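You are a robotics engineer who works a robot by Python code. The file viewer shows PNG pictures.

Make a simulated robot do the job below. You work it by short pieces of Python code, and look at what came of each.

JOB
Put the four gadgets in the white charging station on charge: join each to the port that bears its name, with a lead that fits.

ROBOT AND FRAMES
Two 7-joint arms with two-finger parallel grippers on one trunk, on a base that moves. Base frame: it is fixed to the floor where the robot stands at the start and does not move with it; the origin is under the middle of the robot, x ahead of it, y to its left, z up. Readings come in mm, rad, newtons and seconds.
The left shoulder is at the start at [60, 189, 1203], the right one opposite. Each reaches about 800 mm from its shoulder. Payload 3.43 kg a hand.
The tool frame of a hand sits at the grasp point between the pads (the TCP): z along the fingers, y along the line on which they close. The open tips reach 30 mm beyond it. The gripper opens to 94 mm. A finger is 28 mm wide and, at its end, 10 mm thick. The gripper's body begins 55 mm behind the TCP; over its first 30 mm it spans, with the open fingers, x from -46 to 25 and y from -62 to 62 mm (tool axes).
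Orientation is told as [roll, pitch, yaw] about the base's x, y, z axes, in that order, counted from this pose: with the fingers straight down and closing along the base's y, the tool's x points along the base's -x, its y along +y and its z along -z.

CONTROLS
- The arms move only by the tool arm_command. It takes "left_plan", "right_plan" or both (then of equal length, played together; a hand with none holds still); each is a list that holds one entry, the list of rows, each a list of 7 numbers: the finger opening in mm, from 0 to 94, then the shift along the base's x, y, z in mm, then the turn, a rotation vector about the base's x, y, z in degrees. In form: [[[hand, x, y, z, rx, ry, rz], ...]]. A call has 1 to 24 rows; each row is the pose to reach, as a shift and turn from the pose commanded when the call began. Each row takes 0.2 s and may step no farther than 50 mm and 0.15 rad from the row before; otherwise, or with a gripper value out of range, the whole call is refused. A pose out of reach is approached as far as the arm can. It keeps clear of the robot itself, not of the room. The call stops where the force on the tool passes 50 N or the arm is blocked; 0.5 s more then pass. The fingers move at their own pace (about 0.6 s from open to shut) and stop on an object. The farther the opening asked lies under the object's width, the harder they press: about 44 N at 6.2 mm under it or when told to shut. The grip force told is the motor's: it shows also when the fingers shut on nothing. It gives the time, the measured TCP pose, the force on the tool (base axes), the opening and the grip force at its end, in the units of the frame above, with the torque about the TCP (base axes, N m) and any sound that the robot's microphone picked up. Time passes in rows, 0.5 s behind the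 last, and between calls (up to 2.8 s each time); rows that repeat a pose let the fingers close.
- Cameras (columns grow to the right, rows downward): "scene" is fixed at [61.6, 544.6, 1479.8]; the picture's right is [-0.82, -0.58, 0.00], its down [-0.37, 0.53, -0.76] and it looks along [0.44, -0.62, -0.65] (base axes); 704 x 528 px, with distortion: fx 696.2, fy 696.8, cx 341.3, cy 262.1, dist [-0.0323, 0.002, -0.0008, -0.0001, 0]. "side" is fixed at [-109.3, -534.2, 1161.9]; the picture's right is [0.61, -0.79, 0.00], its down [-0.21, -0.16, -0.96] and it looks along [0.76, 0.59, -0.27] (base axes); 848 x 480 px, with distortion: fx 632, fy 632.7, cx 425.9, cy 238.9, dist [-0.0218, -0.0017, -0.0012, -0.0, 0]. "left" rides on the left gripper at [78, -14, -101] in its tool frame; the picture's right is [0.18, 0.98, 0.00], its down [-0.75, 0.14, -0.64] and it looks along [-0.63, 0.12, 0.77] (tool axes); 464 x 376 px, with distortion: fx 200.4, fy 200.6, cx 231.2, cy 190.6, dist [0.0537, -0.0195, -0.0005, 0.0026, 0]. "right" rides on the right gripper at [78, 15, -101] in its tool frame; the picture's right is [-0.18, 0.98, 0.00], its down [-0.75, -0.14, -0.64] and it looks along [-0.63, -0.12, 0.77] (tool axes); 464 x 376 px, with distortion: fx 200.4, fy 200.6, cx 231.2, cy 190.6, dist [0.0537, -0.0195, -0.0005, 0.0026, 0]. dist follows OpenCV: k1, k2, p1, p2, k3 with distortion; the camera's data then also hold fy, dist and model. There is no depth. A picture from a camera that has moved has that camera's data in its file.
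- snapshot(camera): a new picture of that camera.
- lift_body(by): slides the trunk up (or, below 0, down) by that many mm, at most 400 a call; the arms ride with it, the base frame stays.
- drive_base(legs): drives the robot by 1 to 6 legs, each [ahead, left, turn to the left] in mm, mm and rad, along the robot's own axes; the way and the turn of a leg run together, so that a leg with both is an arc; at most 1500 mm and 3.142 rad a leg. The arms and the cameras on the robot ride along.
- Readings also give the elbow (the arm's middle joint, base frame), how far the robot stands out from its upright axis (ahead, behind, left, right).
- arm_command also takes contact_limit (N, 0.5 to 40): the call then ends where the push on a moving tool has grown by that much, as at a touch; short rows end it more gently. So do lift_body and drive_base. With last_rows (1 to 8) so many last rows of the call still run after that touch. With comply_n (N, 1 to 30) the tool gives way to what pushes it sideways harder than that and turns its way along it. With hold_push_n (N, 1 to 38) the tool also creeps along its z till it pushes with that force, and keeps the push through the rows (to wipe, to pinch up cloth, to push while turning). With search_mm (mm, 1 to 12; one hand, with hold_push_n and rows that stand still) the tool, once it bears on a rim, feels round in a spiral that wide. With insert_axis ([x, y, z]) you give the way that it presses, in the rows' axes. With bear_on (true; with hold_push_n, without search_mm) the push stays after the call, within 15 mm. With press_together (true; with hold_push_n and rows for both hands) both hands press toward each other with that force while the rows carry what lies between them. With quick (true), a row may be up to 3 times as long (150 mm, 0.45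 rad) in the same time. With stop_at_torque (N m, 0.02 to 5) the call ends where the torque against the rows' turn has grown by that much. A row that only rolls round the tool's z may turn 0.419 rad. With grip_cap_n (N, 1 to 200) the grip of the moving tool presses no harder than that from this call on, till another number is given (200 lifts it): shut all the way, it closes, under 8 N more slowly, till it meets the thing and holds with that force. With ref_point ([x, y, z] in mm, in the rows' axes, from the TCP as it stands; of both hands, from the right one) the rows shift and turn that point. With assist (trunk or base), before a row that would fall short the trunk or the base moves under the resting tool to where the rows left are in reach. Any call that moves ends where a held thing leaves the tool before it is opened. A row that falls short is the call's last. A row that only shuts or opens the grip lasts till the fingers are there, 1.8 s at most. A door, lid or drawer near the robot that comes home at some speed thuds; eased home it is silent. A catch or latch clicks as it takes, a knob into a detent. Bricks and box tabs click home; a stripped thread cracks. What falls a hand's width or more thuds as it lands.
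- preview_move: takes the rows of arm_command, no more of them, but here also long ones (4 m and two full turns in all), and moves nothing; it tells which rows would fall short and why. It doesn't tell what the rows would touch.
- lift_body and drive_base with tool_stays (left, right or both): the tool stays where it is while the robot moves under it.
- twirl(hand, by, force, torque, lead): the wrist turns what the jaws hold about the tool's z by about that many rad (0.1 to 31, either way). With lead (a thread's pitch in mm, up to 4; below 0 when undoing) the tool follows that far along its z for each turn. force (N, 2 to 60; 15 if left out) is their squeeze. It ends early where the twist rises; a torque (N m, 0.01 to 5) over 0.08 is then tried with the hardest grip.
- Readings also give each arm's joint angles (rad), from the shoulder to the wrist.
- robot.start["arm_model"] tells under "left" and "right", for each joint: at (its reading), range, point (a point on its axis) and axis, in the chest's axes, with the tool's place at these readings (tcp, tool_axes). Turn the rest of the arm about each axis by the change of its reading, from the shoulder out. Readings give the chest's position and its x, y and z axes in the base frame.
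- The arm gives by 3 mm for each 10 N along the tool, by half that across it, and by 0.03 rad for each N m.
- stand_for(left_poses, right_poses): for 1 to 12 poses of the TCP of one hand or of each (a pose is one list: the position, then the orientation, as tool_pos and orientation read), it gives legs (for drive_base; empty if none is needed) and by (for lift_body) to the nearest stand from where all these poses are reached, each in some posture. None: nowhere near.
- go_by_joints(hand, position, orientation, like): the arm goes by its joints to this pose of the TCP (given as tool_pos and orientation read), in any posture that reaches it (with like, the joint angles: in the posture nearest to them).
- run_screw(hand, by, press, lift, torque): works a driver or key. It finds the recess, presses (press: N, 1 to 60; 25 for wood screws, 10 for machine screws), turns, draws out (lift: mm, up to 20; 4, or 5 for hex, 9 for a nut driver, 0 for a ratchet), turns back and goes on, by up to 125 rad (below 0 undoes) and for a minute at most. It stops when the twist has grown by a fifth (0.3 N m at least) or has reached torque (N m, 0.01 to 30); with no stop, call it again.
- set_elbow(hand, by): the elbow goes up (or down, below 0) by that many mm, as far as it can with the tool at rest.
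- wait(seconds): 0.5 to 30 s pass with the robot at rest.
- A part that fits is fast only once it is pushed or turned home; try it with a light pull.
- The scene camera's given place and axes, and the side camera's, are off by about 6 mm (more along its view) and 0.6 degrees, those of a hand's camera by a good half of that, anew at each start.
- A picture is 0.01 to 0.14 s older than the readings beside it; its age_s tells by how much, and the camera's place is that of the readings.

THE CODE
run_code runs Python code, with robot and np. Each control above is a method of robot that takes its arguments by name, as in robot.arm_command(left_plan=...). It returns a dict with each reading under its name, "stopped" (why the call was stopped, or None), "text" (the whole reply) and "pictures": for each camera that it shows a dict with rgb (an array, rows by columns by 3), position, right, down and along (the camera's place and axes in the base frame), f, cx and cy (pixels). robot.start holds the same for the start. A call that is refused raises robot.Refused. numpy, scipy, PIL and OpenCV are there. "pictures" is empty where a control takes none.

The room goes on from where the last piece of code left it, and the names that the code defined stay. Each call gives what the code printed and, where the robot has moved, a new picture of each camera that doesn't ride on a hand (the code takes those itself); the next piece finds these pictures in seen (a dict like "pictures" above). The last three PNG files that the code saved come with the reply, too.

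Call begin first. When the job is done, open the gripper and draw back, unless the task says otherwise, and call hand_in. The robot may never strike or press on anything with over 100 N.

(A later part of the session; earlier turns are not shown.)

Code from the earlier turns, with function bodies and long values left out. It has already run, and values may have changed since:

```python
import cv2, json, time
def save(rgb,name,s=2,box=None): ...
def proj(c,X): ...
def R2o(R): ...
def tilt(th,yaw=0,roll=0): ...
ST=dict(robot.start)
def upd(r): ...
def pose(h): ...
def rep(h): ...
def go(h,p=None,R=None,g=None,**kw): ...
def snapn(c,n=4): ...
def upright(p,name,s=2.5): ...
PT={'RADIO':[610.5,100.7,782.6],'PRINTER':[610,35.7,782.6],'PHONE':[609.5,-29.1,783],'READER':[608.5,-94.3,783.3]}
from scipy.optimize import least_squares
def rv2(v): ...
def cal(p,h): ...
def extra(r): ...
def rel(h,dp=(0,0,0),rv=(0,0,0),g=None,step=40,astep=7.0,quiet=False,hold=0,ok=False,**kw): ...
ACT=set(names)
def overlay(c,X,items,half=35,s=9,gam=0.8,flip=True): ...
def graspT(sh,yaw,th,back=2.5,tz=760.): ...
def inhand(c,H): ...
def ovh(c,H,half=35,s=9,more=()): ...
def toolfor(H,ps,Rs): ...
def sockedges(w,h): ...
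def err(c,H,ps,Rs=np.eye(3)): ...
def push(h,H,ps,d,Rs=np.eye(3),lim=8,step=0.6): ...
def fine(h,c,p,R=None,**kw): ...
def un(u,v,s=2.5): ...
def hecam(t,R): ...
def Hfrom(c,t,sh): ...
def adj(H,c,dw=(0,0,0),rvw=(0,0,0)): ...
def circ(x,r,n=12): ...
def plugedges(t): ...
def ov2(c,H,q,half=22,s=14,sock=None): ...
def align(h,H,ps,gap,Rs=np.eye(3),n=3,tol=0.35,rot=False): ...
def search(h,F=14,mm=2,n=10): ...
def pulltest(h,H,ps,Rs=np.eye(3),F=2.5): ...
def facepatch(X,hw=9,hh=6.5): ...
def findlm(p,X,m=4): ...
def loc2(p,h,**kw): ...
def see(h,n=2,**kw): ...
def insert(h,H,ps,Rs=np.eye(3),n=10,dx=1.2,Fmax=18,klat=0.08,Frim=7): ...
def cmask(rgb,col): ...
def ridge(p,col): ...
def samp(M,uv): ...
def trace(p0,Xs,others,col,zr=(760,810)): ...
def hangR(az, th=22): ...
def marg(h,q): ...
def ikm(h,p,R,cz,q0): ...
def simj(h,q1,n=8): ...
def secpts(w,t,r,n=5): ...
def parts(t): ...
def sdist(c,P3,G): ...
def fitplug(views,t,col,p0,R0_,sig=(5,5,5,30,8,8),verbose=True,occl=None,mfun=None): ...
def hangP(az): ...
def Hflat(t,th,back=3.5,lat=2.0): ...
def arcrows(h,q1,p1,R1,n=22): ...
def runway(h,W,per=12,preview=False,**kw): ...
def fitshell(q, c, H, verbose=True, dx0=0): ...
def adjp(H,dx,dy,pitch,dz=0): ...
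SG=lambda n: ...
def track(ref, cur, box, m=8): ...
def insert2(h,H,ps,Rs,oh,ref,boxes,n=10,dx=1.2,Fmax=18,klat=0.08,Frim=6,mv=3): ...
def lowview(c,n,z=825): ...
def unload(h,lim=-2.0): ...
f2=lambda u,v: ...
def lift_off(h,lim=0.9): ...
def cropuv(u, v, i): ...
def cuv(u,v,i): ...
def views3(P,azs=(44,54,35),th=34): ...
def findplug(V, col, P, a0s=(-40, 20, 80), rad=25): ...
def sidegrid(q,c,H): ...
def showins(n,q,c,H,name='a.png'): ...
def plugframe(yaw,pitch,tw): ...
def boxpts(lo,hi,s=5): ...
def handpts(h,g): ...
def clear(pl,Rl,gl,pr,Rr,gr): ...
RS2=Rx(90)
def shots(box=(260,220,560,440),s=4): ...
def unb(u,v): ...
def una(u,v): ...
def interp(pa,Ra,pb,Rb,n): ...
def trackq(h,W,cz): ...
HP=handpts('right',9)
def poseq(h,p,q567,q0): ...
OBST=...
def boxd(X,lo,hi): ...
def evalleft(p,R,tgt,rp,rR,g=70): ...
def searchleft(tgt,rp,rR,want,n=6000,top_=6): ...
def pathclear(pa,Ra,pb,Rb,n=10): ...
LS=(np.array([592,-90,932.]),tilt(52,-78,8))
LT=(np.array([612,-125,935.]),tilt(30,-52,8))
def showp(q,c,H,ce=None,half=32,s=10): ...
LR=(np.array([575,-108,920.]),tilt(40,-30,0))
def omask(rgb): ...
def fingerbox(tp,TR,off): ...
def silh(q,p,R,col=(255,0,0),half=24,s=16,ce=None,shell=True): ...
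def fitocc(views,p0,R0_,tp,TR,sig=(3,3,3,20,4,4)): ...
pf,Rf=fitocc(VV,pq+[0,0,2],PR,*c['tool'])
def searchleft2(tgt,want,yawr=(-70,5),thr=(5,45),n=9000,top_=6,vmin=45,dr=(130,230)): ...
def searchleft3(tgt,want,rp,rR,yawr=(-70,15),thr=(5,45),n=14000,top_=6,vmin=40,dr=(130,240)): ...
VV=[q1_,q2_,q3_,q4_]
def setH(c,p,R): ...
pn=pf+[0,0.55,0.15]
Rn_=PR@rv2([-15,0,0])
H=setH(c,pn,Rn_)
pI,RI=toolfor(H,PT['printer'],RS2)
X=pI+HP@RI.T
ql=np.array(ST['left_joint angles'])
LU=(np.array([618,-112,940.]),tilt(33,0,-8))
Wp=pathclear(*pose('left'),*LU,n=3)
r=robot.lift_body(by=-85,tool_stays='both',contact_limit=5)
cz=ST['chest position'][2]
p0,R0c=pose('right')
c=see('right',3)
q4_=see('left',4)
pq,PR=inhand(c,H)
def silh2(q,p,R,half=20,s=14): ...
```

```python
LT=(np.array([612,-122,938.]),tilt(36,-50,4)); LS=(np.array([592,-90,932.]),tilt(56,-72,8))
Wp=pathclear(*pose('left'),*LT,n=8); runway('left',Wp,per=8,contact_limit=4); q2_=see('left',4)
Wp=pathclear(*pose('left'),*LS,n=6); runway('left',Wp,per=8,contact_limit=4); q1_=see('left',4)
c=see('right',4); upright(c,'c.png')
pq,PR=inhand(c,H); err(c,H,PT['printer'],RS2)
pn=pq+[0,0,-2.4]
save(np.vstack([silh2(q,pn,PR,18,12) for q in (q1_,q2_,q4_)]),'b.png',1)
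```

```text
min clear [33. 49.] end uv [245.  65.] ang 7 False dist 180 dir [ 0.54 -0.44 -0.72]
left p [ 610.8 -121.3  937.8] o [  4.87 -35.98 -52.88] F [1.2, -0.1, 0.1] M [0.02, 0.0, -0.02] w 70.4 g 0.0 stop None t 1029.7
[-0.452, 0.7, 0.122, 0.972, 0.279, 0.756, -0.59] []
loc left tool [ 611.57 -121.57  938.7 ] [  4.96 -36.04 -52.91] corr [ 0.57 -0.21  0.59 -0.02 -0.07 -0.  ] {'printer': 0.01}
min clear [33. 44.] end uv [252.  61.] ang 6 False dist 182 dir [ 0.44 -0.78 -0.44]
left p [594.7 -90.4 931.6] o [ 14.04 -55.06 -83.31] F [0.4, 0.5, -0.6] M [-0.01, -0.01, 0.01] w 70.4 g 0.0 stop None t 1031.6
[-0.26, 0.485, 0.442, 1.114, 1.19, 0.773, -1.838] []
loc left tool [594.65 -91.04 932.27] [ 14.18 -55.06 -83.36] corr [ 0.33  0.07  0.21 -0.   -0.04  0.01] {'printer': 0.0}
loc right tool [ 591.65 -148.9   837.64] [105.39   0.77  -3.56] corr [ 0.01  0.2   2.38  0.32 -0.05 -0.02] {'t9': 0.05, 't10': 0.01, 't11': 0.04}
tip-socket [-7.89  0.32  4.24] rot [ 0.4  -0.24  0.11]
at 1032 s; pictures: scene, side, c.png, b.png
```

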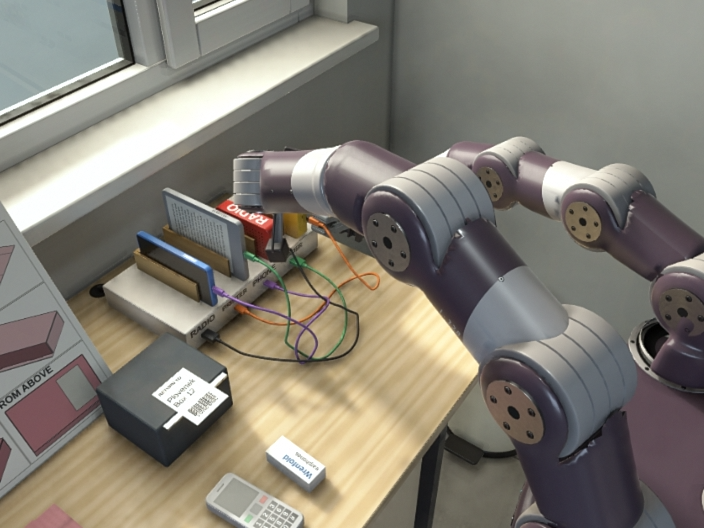

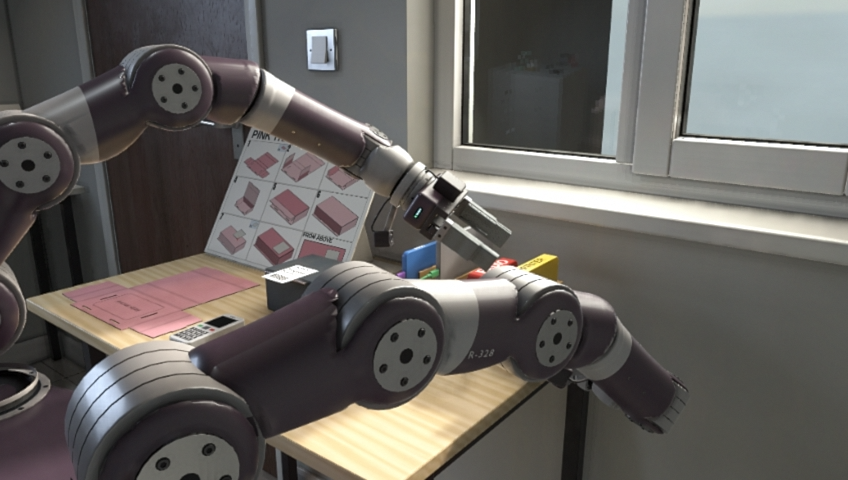

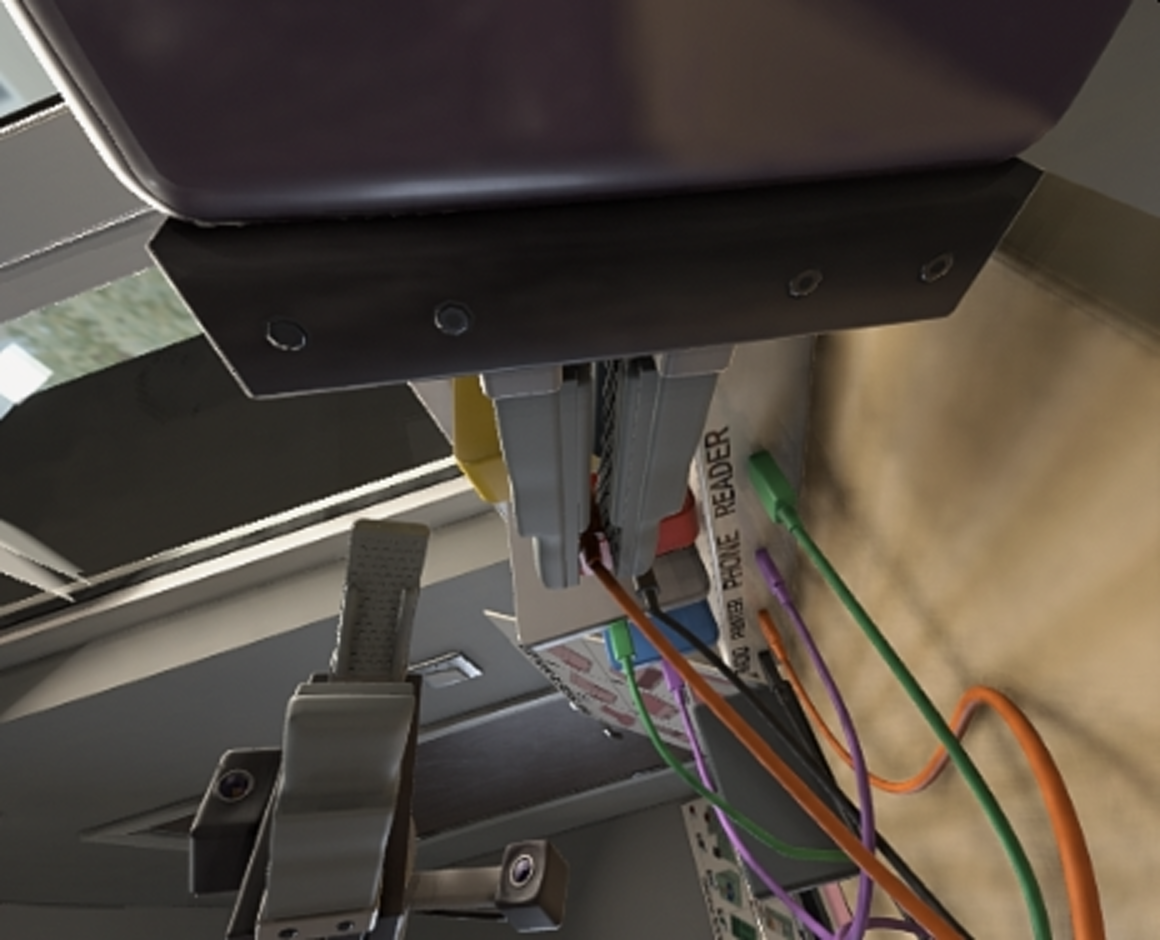

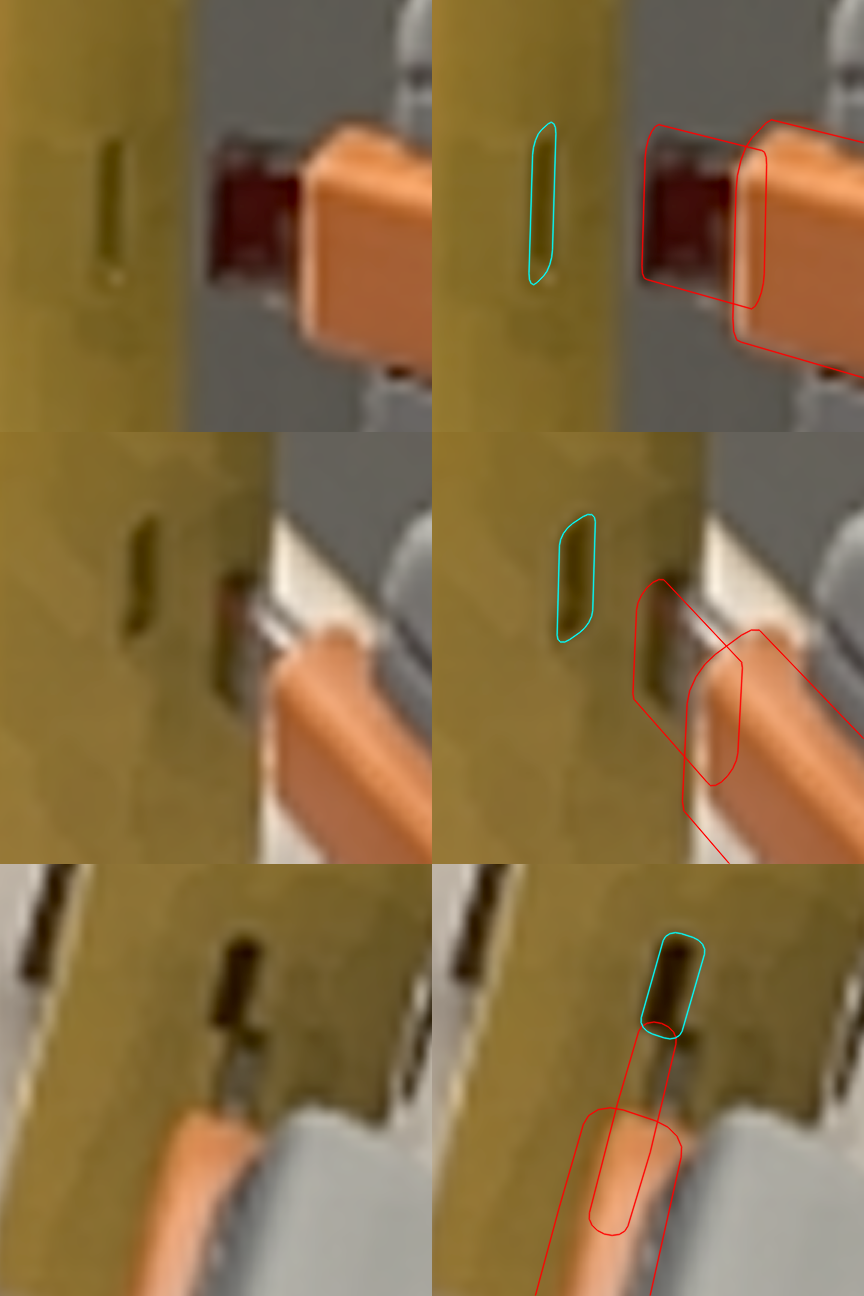

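```python
pn=pq+[0.2,-1.6,-3.6]; print(pn+PR[:,0]*7-PT['printer'])
save(np.vstack([silh2(q,pn,PR,14,16) for q in (q1_,q2_,q4_)]),'b.png',1)
print(PR)
```

```text
[-7.69 -1.28  0.64]
[[ 1.   -0.    0.  ]
 [ 0.   -0.01 -1.  ]
 [ 0.    1.   -0.01]]
at 1032 s; pictures: b.png
```

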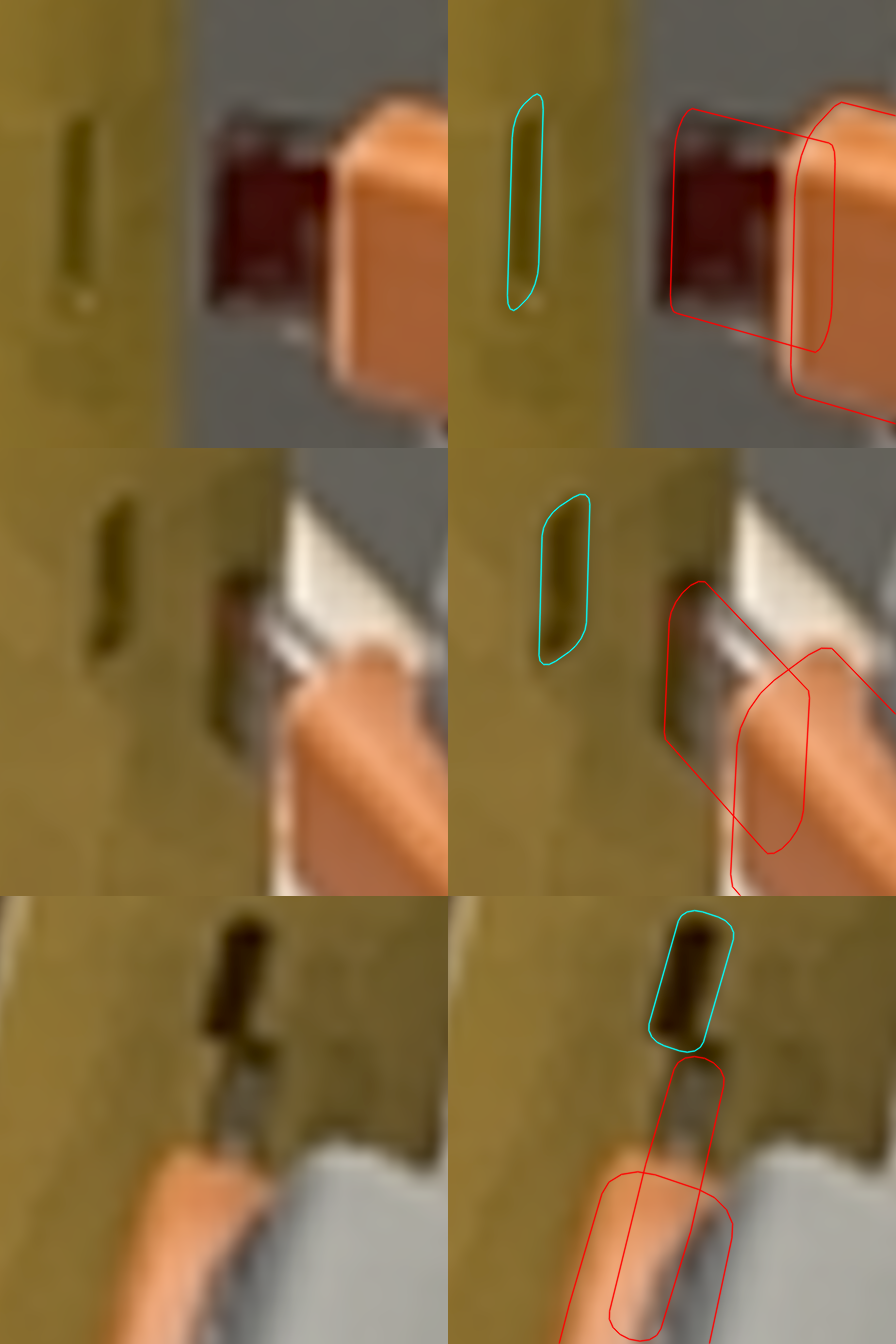

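```python
pn=pn+[0.6,0,0.3]; H=setH(c,pn,PR); c_ref=c; tip_ref=pn+PR[:,0]*7
Wp=pathclear(*pose('left'),*LT,n=6); runway('left',Wp,per=8,contact_limit=4)
Wp=pathclear(*pose('left'),*LU,n=8); runway('left',Wp,per=8,contact_limit=4)
qr=see('left',6); cr0=snapn('right',4)
def trk(ref,cur,uv,hw,hh,m=10):
    u,v=np.round(uv).astype(int); a=ref['rgb'].astype(np.float32); b=cur['rgb'].astype(np.float32)
    T=cv2.resize(a[v-hh:v+hh,u-hw:u+hw],None,fx=8,fy=8,interpolation=cv2.INTER_CUBIC); I=cv2.resize(b[v-hh-m:v+hh+m,u-hw-m:u+hw+m],None,fx=8,fy=8,interpolation=cv2.INTER_CUBIC)
    r=cv2.matchTemplate(I,T,cv2.TM_CCOEFF_NORMED); j,i=np.unravel_index(r.argmax(),r.shape); return np.array([i/8-m,j/8-m]),float(r[j,i])
Xa=pn+[-1.5,0,5]                    # plug shoulder, top
Xp=np.array([640,-122.4,878.])      # printer top (text)
Xs=np.array([624.5,-85,793.])       # station text
def meas(show=True,verbose=True):
    q=snapn('left',4); cc=see('right',3,verbose=False)
    da,sa=trk(qr,q,proj(qr,Xa),8,8,m=18); dp_,sp_=trk(qr,q,proj(qr,Xp),12,12,m=6); ds,ss=trk(qr,q,proj(qr,Xs),16,7,m=6)
    pr=inhand(cc,H)[0]-pn
    vr=(np.array([624.5,-90,793.])-cc['position']); vr/=np.linalg.norm(vr)
    def f(d):
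        e=d-pr; e=e-vr*(e@vr)*0.85
        return np.r_[(proj(qr,Xa+d)-proj(qr,Xa)-(da-ds))/0.25, e/0.25]
    s=least_squares(f,pr); d=s.x
    e=tip_ref+d-PT['printer']
    if verbose: print('tip-socket',e,'| right-only',tip_ref+pr-PT['printer'],'| printer px',dp_-ds,'scores %.2f %.2f %.2f'%(sa,sp_,ss),'F',ST['right_wrist_force'],'w',ST['right_gripper_width'])
    qq=dict(qr); qq['rgb']=q['rgb']
    if show: save(silh2(qq,pn+d,PR,16,16),'b.png',1)
    return e,dp_-ds,qq
e,_,qq=meas()
rel('right',[4,-e[1],-e[2]],step=1.5,hold=2)
e,_,qq=meas()
```

```text
min clear [33. 43.] end uv [245.  65.] ang 7 False dist 180 dir [ 0.54 -0.44 -0.72]
left p [ 611.  -122.3  938.3] o [  4.98 -35.87 -53.4 ] F [-0.4, 0.1, 0.0] M [-0.01, -0.04, 0.0] w 70.4 g 0.0 stop None t 1033.5
[-0.452, 0.71, 0.099, 1.0, 0.284, 0.745, -0.602] []
min clear [33. 52.] end uv [247.  66.] ang 8 False dist 183 dir [ 0.65 -0.01 -0.76]
left p [ 618.3 -110.1  940.1] o [ -9.34 -32.31   5.39] F [-0.8, 0.6, -0.2] M [-0.02, 0.02, -0.02] w 70.4 g 0.1 stop None t 1035.5
[-0.553, 0.763, 0.065, 0.932, -0.258, 0.84, 0.721] []
loc left tool [ 618.96 -110.36  940.35] [ -9.5  -32.43   5.35] corr [ 0.53 -0.61  0.8  -0.13 -0.09 -0.15] {'t4': 0.03, 't5': 0.07, 't6': 0.15, 't9': 0.04, 't10': 0.02, 't11': 0.01}
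tip-socket [-6.97 -1.3   0.82] | right-only [-7.21 -1.71  0.93] | printer px [0. 0.] scores 1.00 1.00 1.00 F [0.4, -0.4, 0.0] w 9.2
right p [ 595.7 -149.4  835.2] o [105.2    0.74  -3.67] F [-0.9, 0.5, -0.6] M [0.0, -0.01, -0.02] w 9.2 g 43.6 stop None t 1036.6
tip-socket [-2.2  -0.3   0.16] | right-only [-3.   -1.52  0.44] | printer px [0.12 0.25] scores 0.96 1.00 0.96 F [-0.9, 0.5, -0.6] w 9.2
at 1037 s; pictures: scene, side, b.png
```

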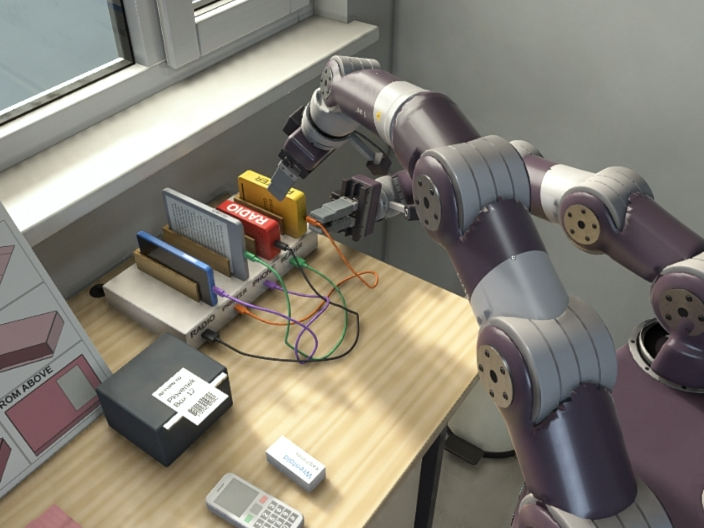

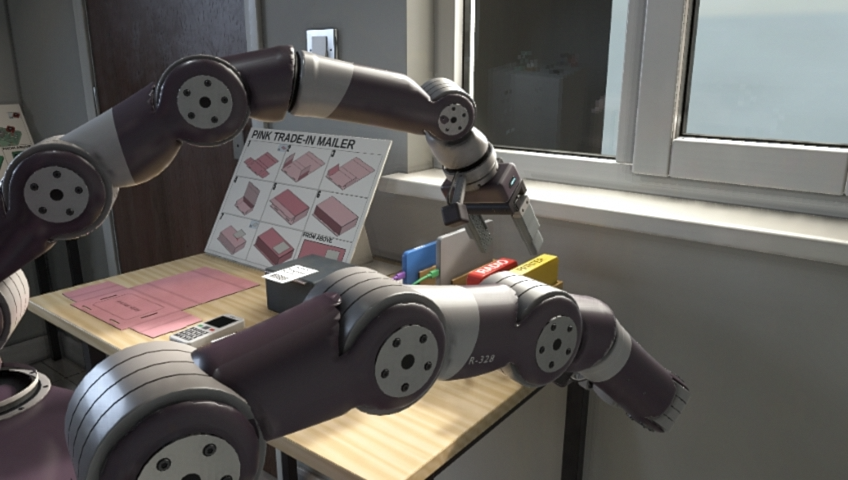

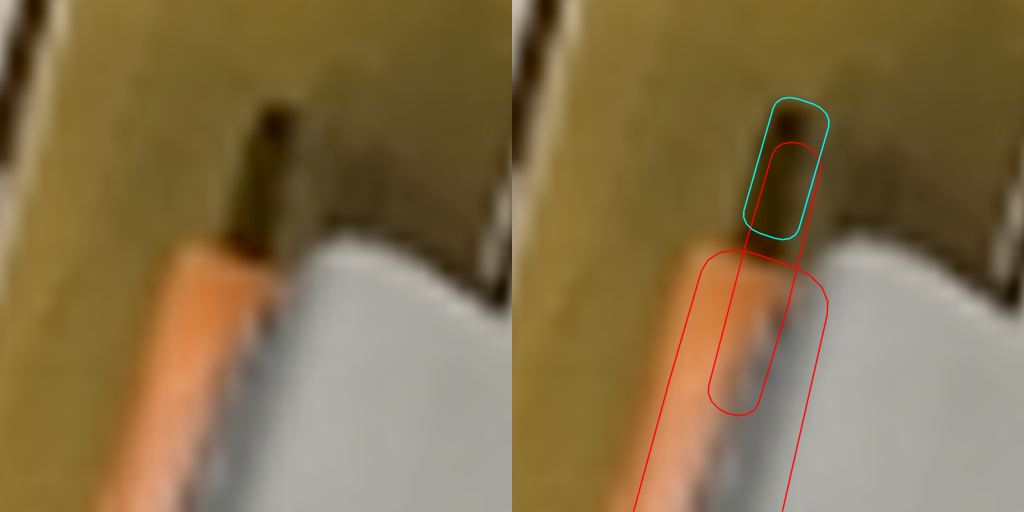

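```python
def ins3(n,dx=1.2,Fmax=12,Frim=6,klat=0.08):
    lat=np.zeros(3)
    for i in range(n):
        r=rel('right',np.array([dx,0,0])+lat,step=0.5,hold=3,quiet=True); f=np.array(ST['right_wrist_force'])
        e,pp_,qq=meas(); ex=extra(r)
        lat=np.array([0,f[1],f[2]])*klat*(np.abs(f)>1.5)
        if any('snap' in l or 'click' in l for l in ex): return True
        if f[0]<-Fmax or np.hypot(f[1],f[2])>10 or (f[0]<-Frim and e[0]<1.2) or np.linalg.norm(pp_)>3 or ST['right_gripper_width']<8: return False
    return False
print(ins3(5))
```

```text
tip-socket [-0.89  0.19  0.51] | right-only [-1.31 -0.51  0.7 ] | printer px [0.12 0.38] scores 0.94 1.00 0.96 F [0.6, -0.7, -0.6] w 9.2
tip-socket [-0.91  0.19  0.54] | right-only [-1.34 -0.52  0.73] | printer px [0.12 0.38] scores 0.94 1.00 0.96 F [0.8, 0.5, 0.2] w 9.2
tip-socket [0.35 0.48 0.45] | right-only [-0.32 -0.56  0.71] | printer px [1.12 1.  ] scores 0.94 1.00 0.96 F [-1.4, -0.5, 0.0] w 9.2
tip-socket [ 1.2  -0.3  -0.46] | right-only [ 0.82 -1.   -0.26] | printer px [0.38 0.62] scores 0.92 1.00 0.96 F [-3.6, 0.1, 0.7] w 9.2
tip-socket [ 1.56 -0.99  0.39] | right-only [ 1.16 -1.78  0.63] | printer px [-0.38  1.25] scores 0.91 1.00 0.96 F [-3.8, 0.2, -0.3] w 9.2
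False
at 1043 s; pictures: scene, side, b.png
```

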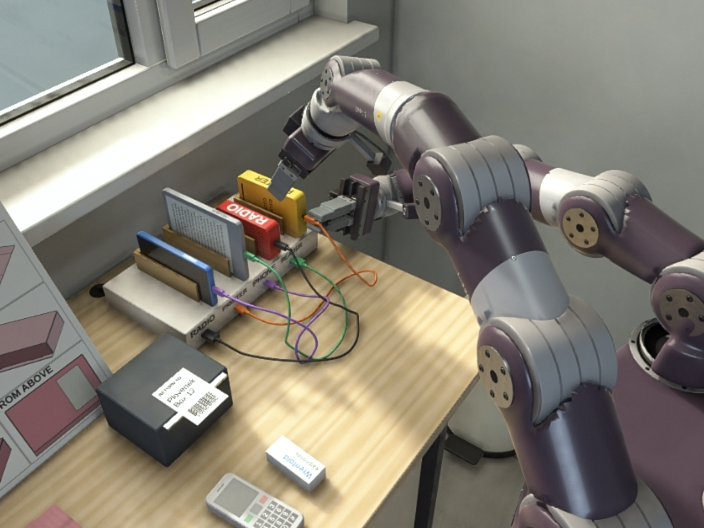

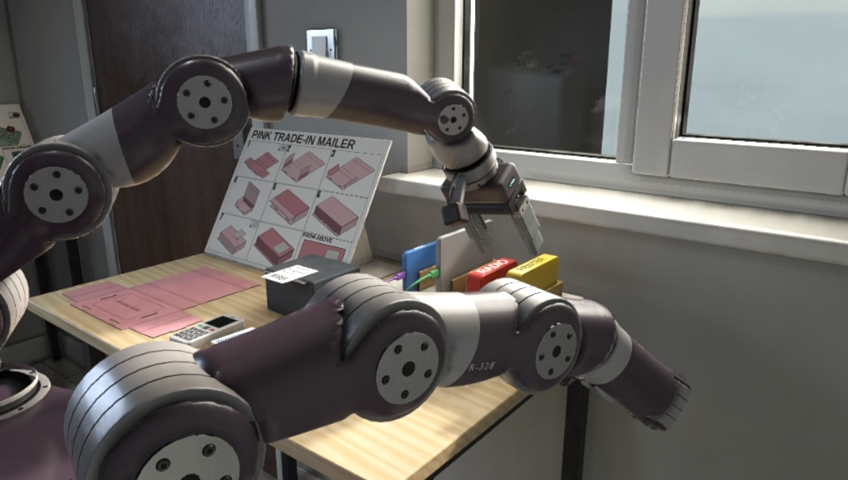

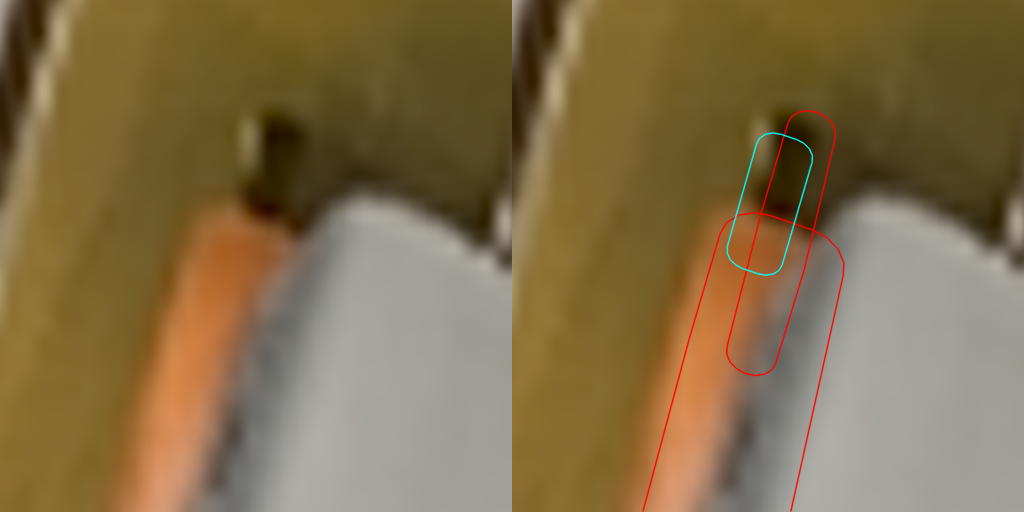

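```python
rel('right',[0.6,0.5,-0.2],step=0.5,hold=3,quiet=True); meas()
print(ins3(3,dx=1.0,Fmax=9))
```

```text
tip-socket [ 1.76 -0.8  -0.14] | right-only [ 1.25 -1.85  0.18] | printer px [-0.12  0.75] scores 0.91 1.00 0.97 F [-6.3, 0.0, -1.1] w 9.2
tip-socket [ 2.47 -0.26 -0.23] | right-only [ 2.48 -0.54 -0.06] | printer px [0.38 1.12] scores 0.91 1.00 0.97 F [-8.3, -0.2, -0.7] w 9.2
tip-socket [ 2.55 -0.27 -0.29] | right-only [ 2.69 -0.45 -0.1 ] | printer px [0.38 1.  ] scores 0.91 1.00 0.98 F [-8.8, -0.9, 0.0] w 9.2
tip-socket [ 3.51 -0.19 -0.5 ] | right-only [ 3.08 -1.19 -0.17] | printer px [0.75 0.75] scores 0.88 1.00 0.99 F [-11.9, -1.0, 0.9] w 9.2
False
at 1048 s; pictures: scene, side, b.png
```

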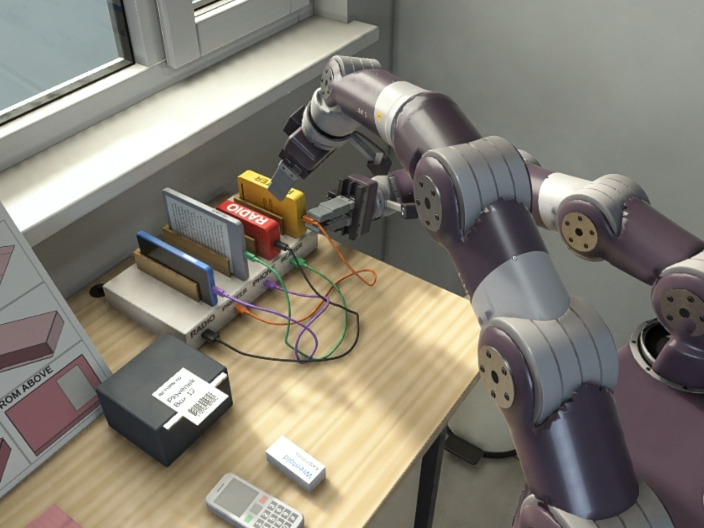

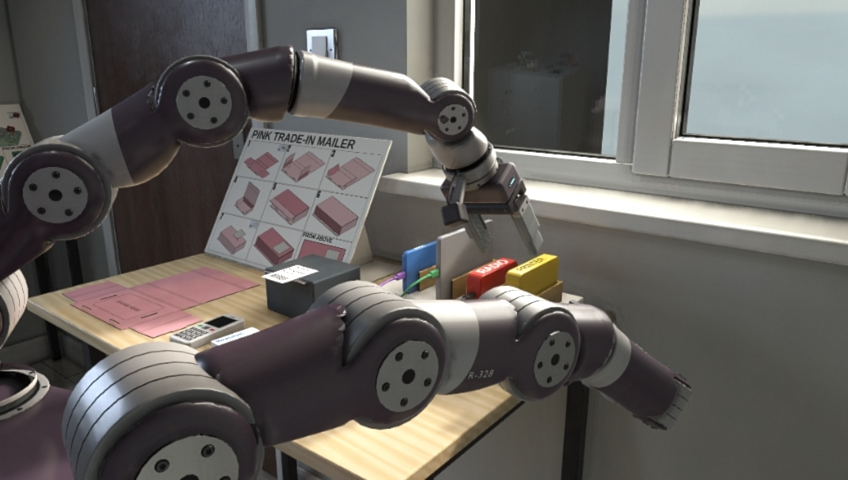

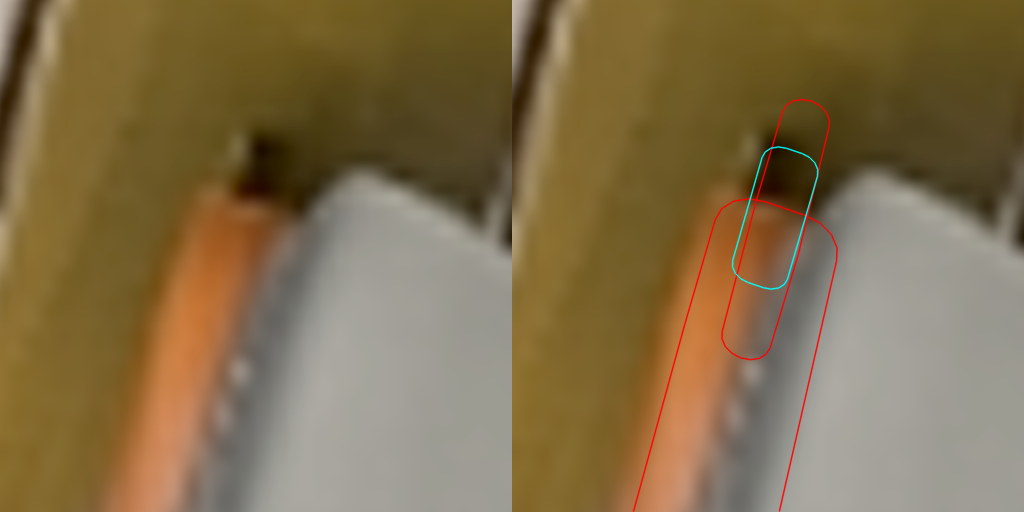

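```python
print(ins3(4,dx=1.0,Fmax=17)); print(ST['text'][:300])
```

```text
tip-socket [ 4.09 -0.34  0.35] | right-only [ 3.58 -1.4   0.68] | printer px [0.12 1.75] scores 0.89 1.00 0.99 F [-13.3, -0.5, 0.0] w 9.2
tip-socket [4.64 0.16 0.44] | right-only [ 4.36 -0.75  0.81] | printer px [0.62 2.12] scores 0.87 0.99 0.99 F [-15.0, -1.4, 0.4] w 9.2
  >> ['heard: snap']
tip-socket [ 4.9  -0.31 -1.52] | right-only [ 6.37 -1.41  0.01] | printer px [0.5  1.38] scores 0.79 1.00 0.97 F [-12.1, -1.1, -0.1] w 9.2
True
clock: 1050.8
left_tool_pos: [617.4, -110.9, 940.6]
left_orientation: [-0.165, -0.568, 0.093]
left_wrist_force: [-0.1, -0.1, -0.8]
left_mean force: [-0.17, 0.09, 0.09]
left_moment: [0.0, -0.02, -0.01]
left_gripper_width: 70.4
left_grasp_force: 0.1
left_joint angles: [-0.553, 0.766, 0.063, 0.929, -0.
at 1051 s; pictures: scene, side, b.png
```

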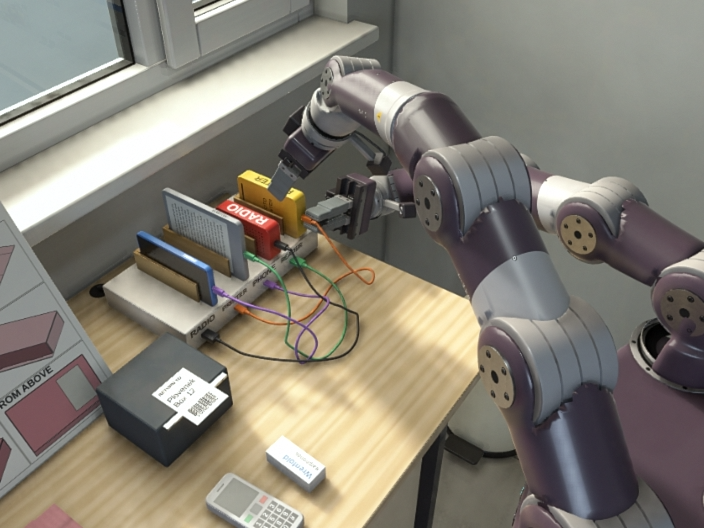

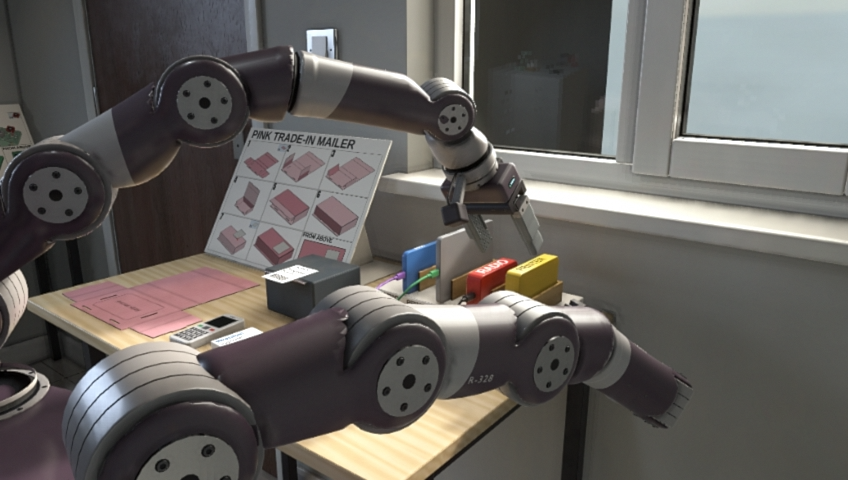

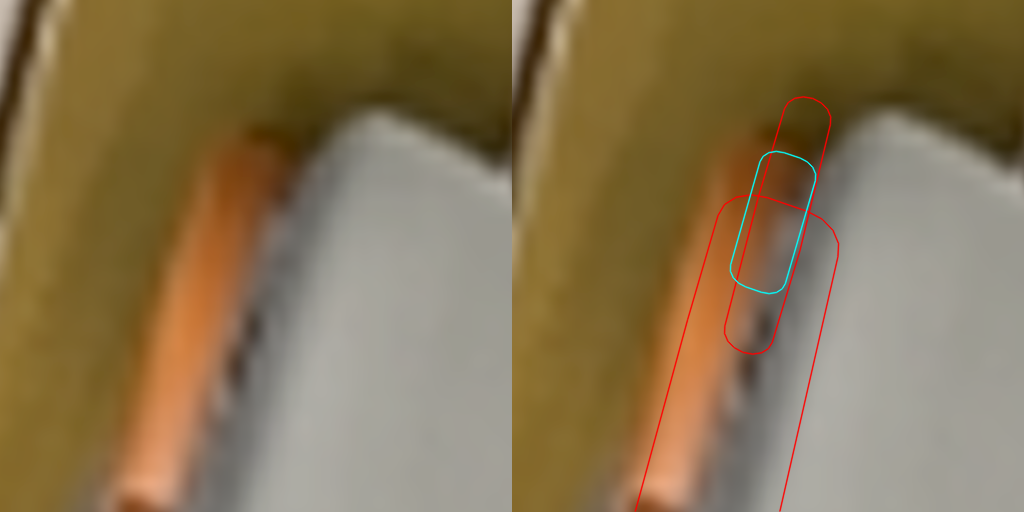

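```python
print(ins3(5,dx=0.9,Fmax=18.5))
unload('right')
e,pp_,qq=meas(); upright(qq,'a.png')
```

```text
tip-socket [ 4.9  -0.3  -1.53] | right-only [ 6.37 -1.38 -0.01] | printer px [0.62 1.12] scores 0.78 1.00 0.99 F [-11.7, -0.5, -0.8] w 9.2
tip-socket [ 7.66  0.42 -0.46] | right-only [ 7.52 -0.48 -0.  ] | printer px [0.88 1.5 ] scores 0.78 1.00 0.99 F [-12.7, -1.7, -0.1] w 9.2
tip-socket [ 6.16  0.13 -1.42] | right-only [ 7.83 -0.59  0.03] | printer px [0.88 1.25] scores 0.78 1.00 0.99 F [-13.6, -0.4, 1.0] w 9.2
tip-socket [ 5.85 -0.19 -1.66] | right-only [ 7.85 -0.81 -0.06] | printer px [0.75 1.12] scores 0.78 1.00 0.99 F [-14.0, -1.2, -0.1] w 9.2
tip-socket [ 6.36  0.26 -1.44] | right-only [ 8.02 -0.53  0.07] | printer px [1.38 1.25] scores 0.79 1.00 0.97 F [-19.8, -1.0, -0.5] w 9.2
False
right p [ 607.7 -149.2  833.3] o [105.2    0.8   -3.55] F [-0.5, -1.1, 1.4] M [0.04, -0.03, 0.01] w 9.2 g 44.2 stop None t 1060.8
tip-socket [ 6.13 -0.34 -2.22] | right-only [ 8.   -1.06 -0.67] | printer px [0.5  0.75] scores 0.77 1.00 0.96 F [-0.5, -1.1, 1.4] w 9.2
at 1061 s; pictures: scene, side, b.png, a.png
```

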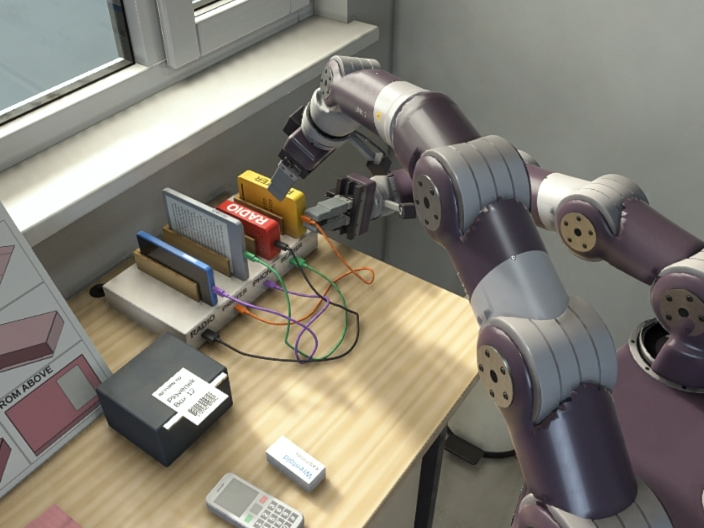

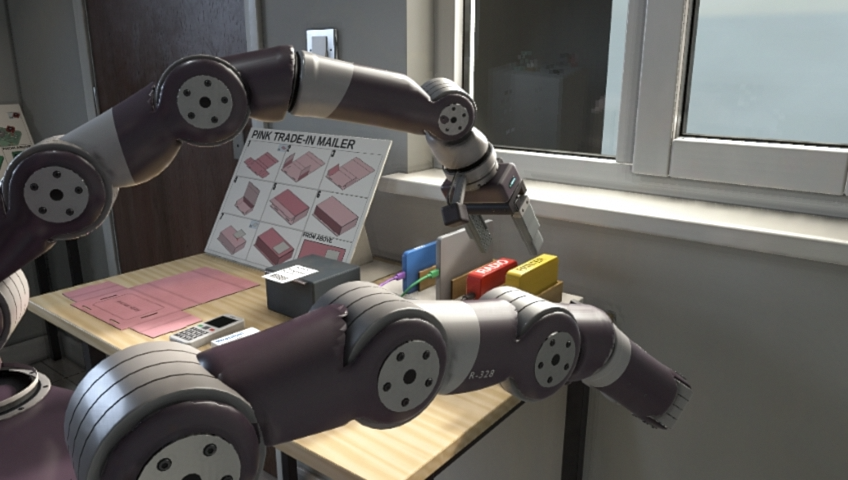

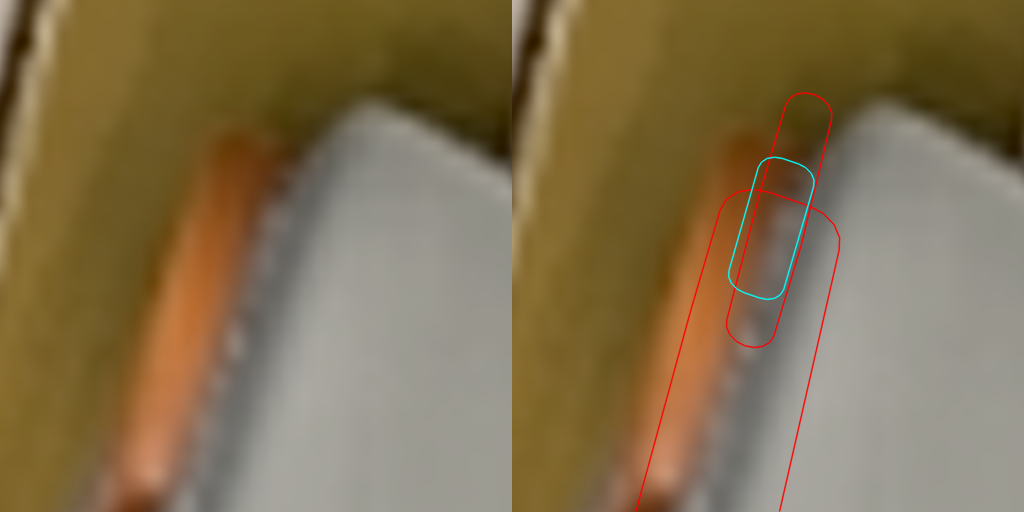

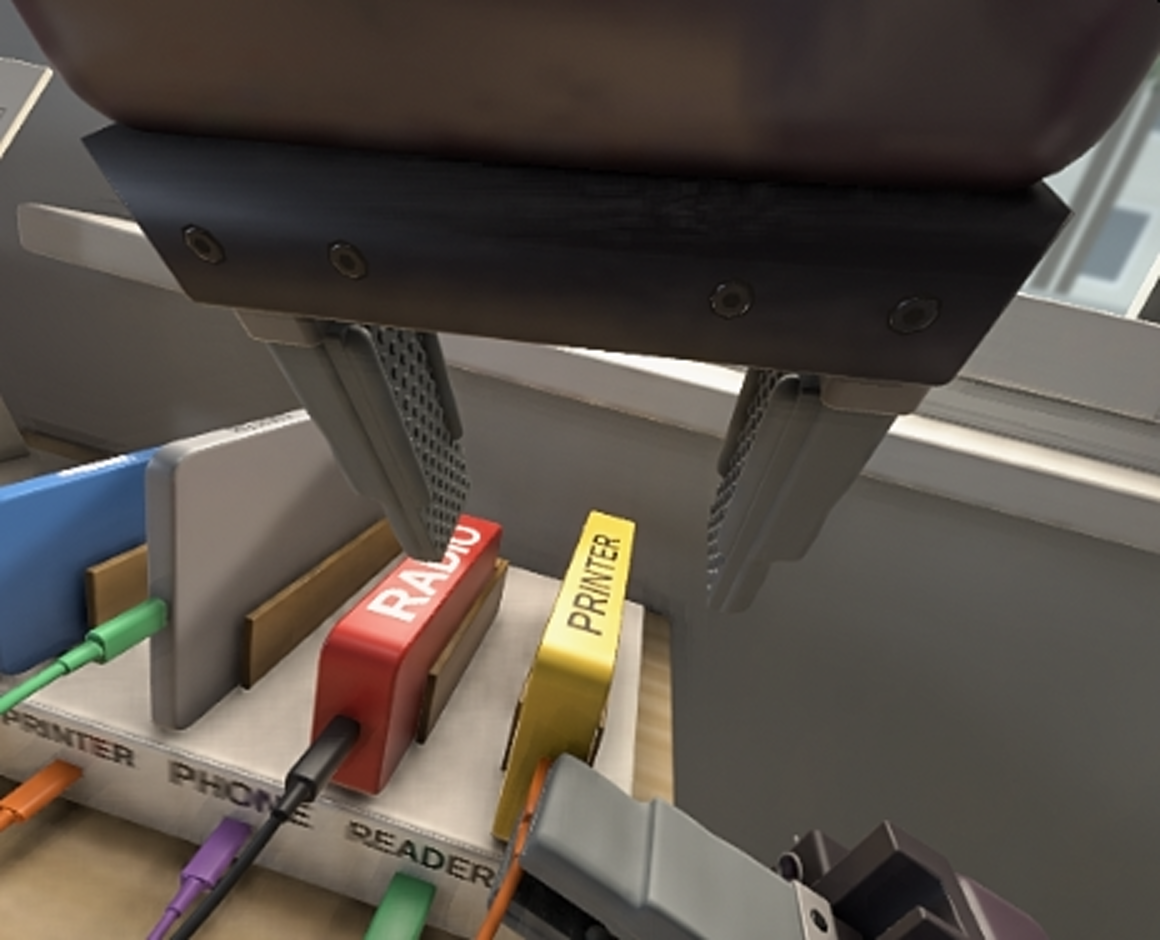

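```python
rel('right',[0,0,0],g=19,hold=3)
rel('right',[-2,-12,-1],step=2,contact_limit=2.5)
rel('right',[-15,-35,10],step=6,contact_limit=3)
ACT.discard('printer')
Wp=pathclear(*pose('left'),*LT,n=8); runway('left',Wp,per=8,contact_limit=4); q2_=see('left',4)
LS2=(np.array([615,-90,945.]),tilt(56,-76,8))
Wp=pathclear(*pose('left'),*LS2,n=6); print(ikm('left',*LS2,cz,np.array(ST['left_joint angles'])))
runway('left',Wp,per=8,contact_limit=4); q1_=see('left',4)
ps=PT['printer']+[0.6,0,0]
save(np.vstack([np.hstack([silh(q,ps+[0,0,200],RS2,half=24,s=11,ce=ps-[8,0,0]),silh(q,ps,RS2,half=24,s=11)]) for q in (q1_,q2_)]),'b.png',1); upright(q1_,'a.png')
```

```text
right p [ 607.5 -148.7  833.9] o [104.85   0.4   -3.61] F [-0.4, -0.3, 0.0] M [-0.01, 0.04, -0.02] w 19.1 g 0.0 stop None t 1062.0
right p [ 606.5 -159.5  833.5] o [104.85   0.4   -3.61] F [0.3, -0.4, -0.3] M [0.01, 0.0, 0.01] w 19.1 g 0.0 stop None t 1063.9
right p [ 590.6 -194.5  843.3] o [104.85   0.69  -3.72] F [0.4, -0.1, 0.0] M [-0.03, 0.01, -0.01] w 19.1 g 0.0 stop None t 1066.0
min clear [33. 37.] end uv [245.  65.] ang 7 False dist 180 dir [ 0.54 -0.44 -0.72]
left p [ 610.5 -122.3  937.8] o [  4.76 -36.33 -52.71] F [0.2, 0.8, 0.2] M [0.02, -0.02, 0.01] w 70.4 g 0.1 stop None t 1068.1
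[-0.454, 0.705, 0.11, 1.0, 0.288, 0.731, -0.593] []
loc left tool [ 611.28 -123.04  938.02] [  4.81 -36.28 -52.68] corr [0. 0. 0. 0. 0. 0.] {}
min clear [35. 40.] end uv [227.  35.] ang 2 False dist 180 dir [ 0.27 -0.81 -0.52]
(array([-0.23,  0.7 ,  0.16,  1.08,  1.11,  0.9 , -1.77]), np.float64(0.0001773831328200023), np.float64(0.05650633912865932))
left p [616.3 -88.9 945. ] o [ 14.32 -54.95 -87.43] F [-1.2, -0.2, 0.5] M [0.02, -0.02, 0.01] w 70.4 g 0.1 stop None t 1070.0
[-0.232, 0.639, 0.307, 0.984, 1.093, 0.901, -1.754] []
loc left tool [616.95 -90.11 945.43] [ 14.34 -54.89 -87.47] corr [0. 0. 0. 0. 0. 0.] {}
at 1070 s; pictures: scene, side, b.png, a.png
```

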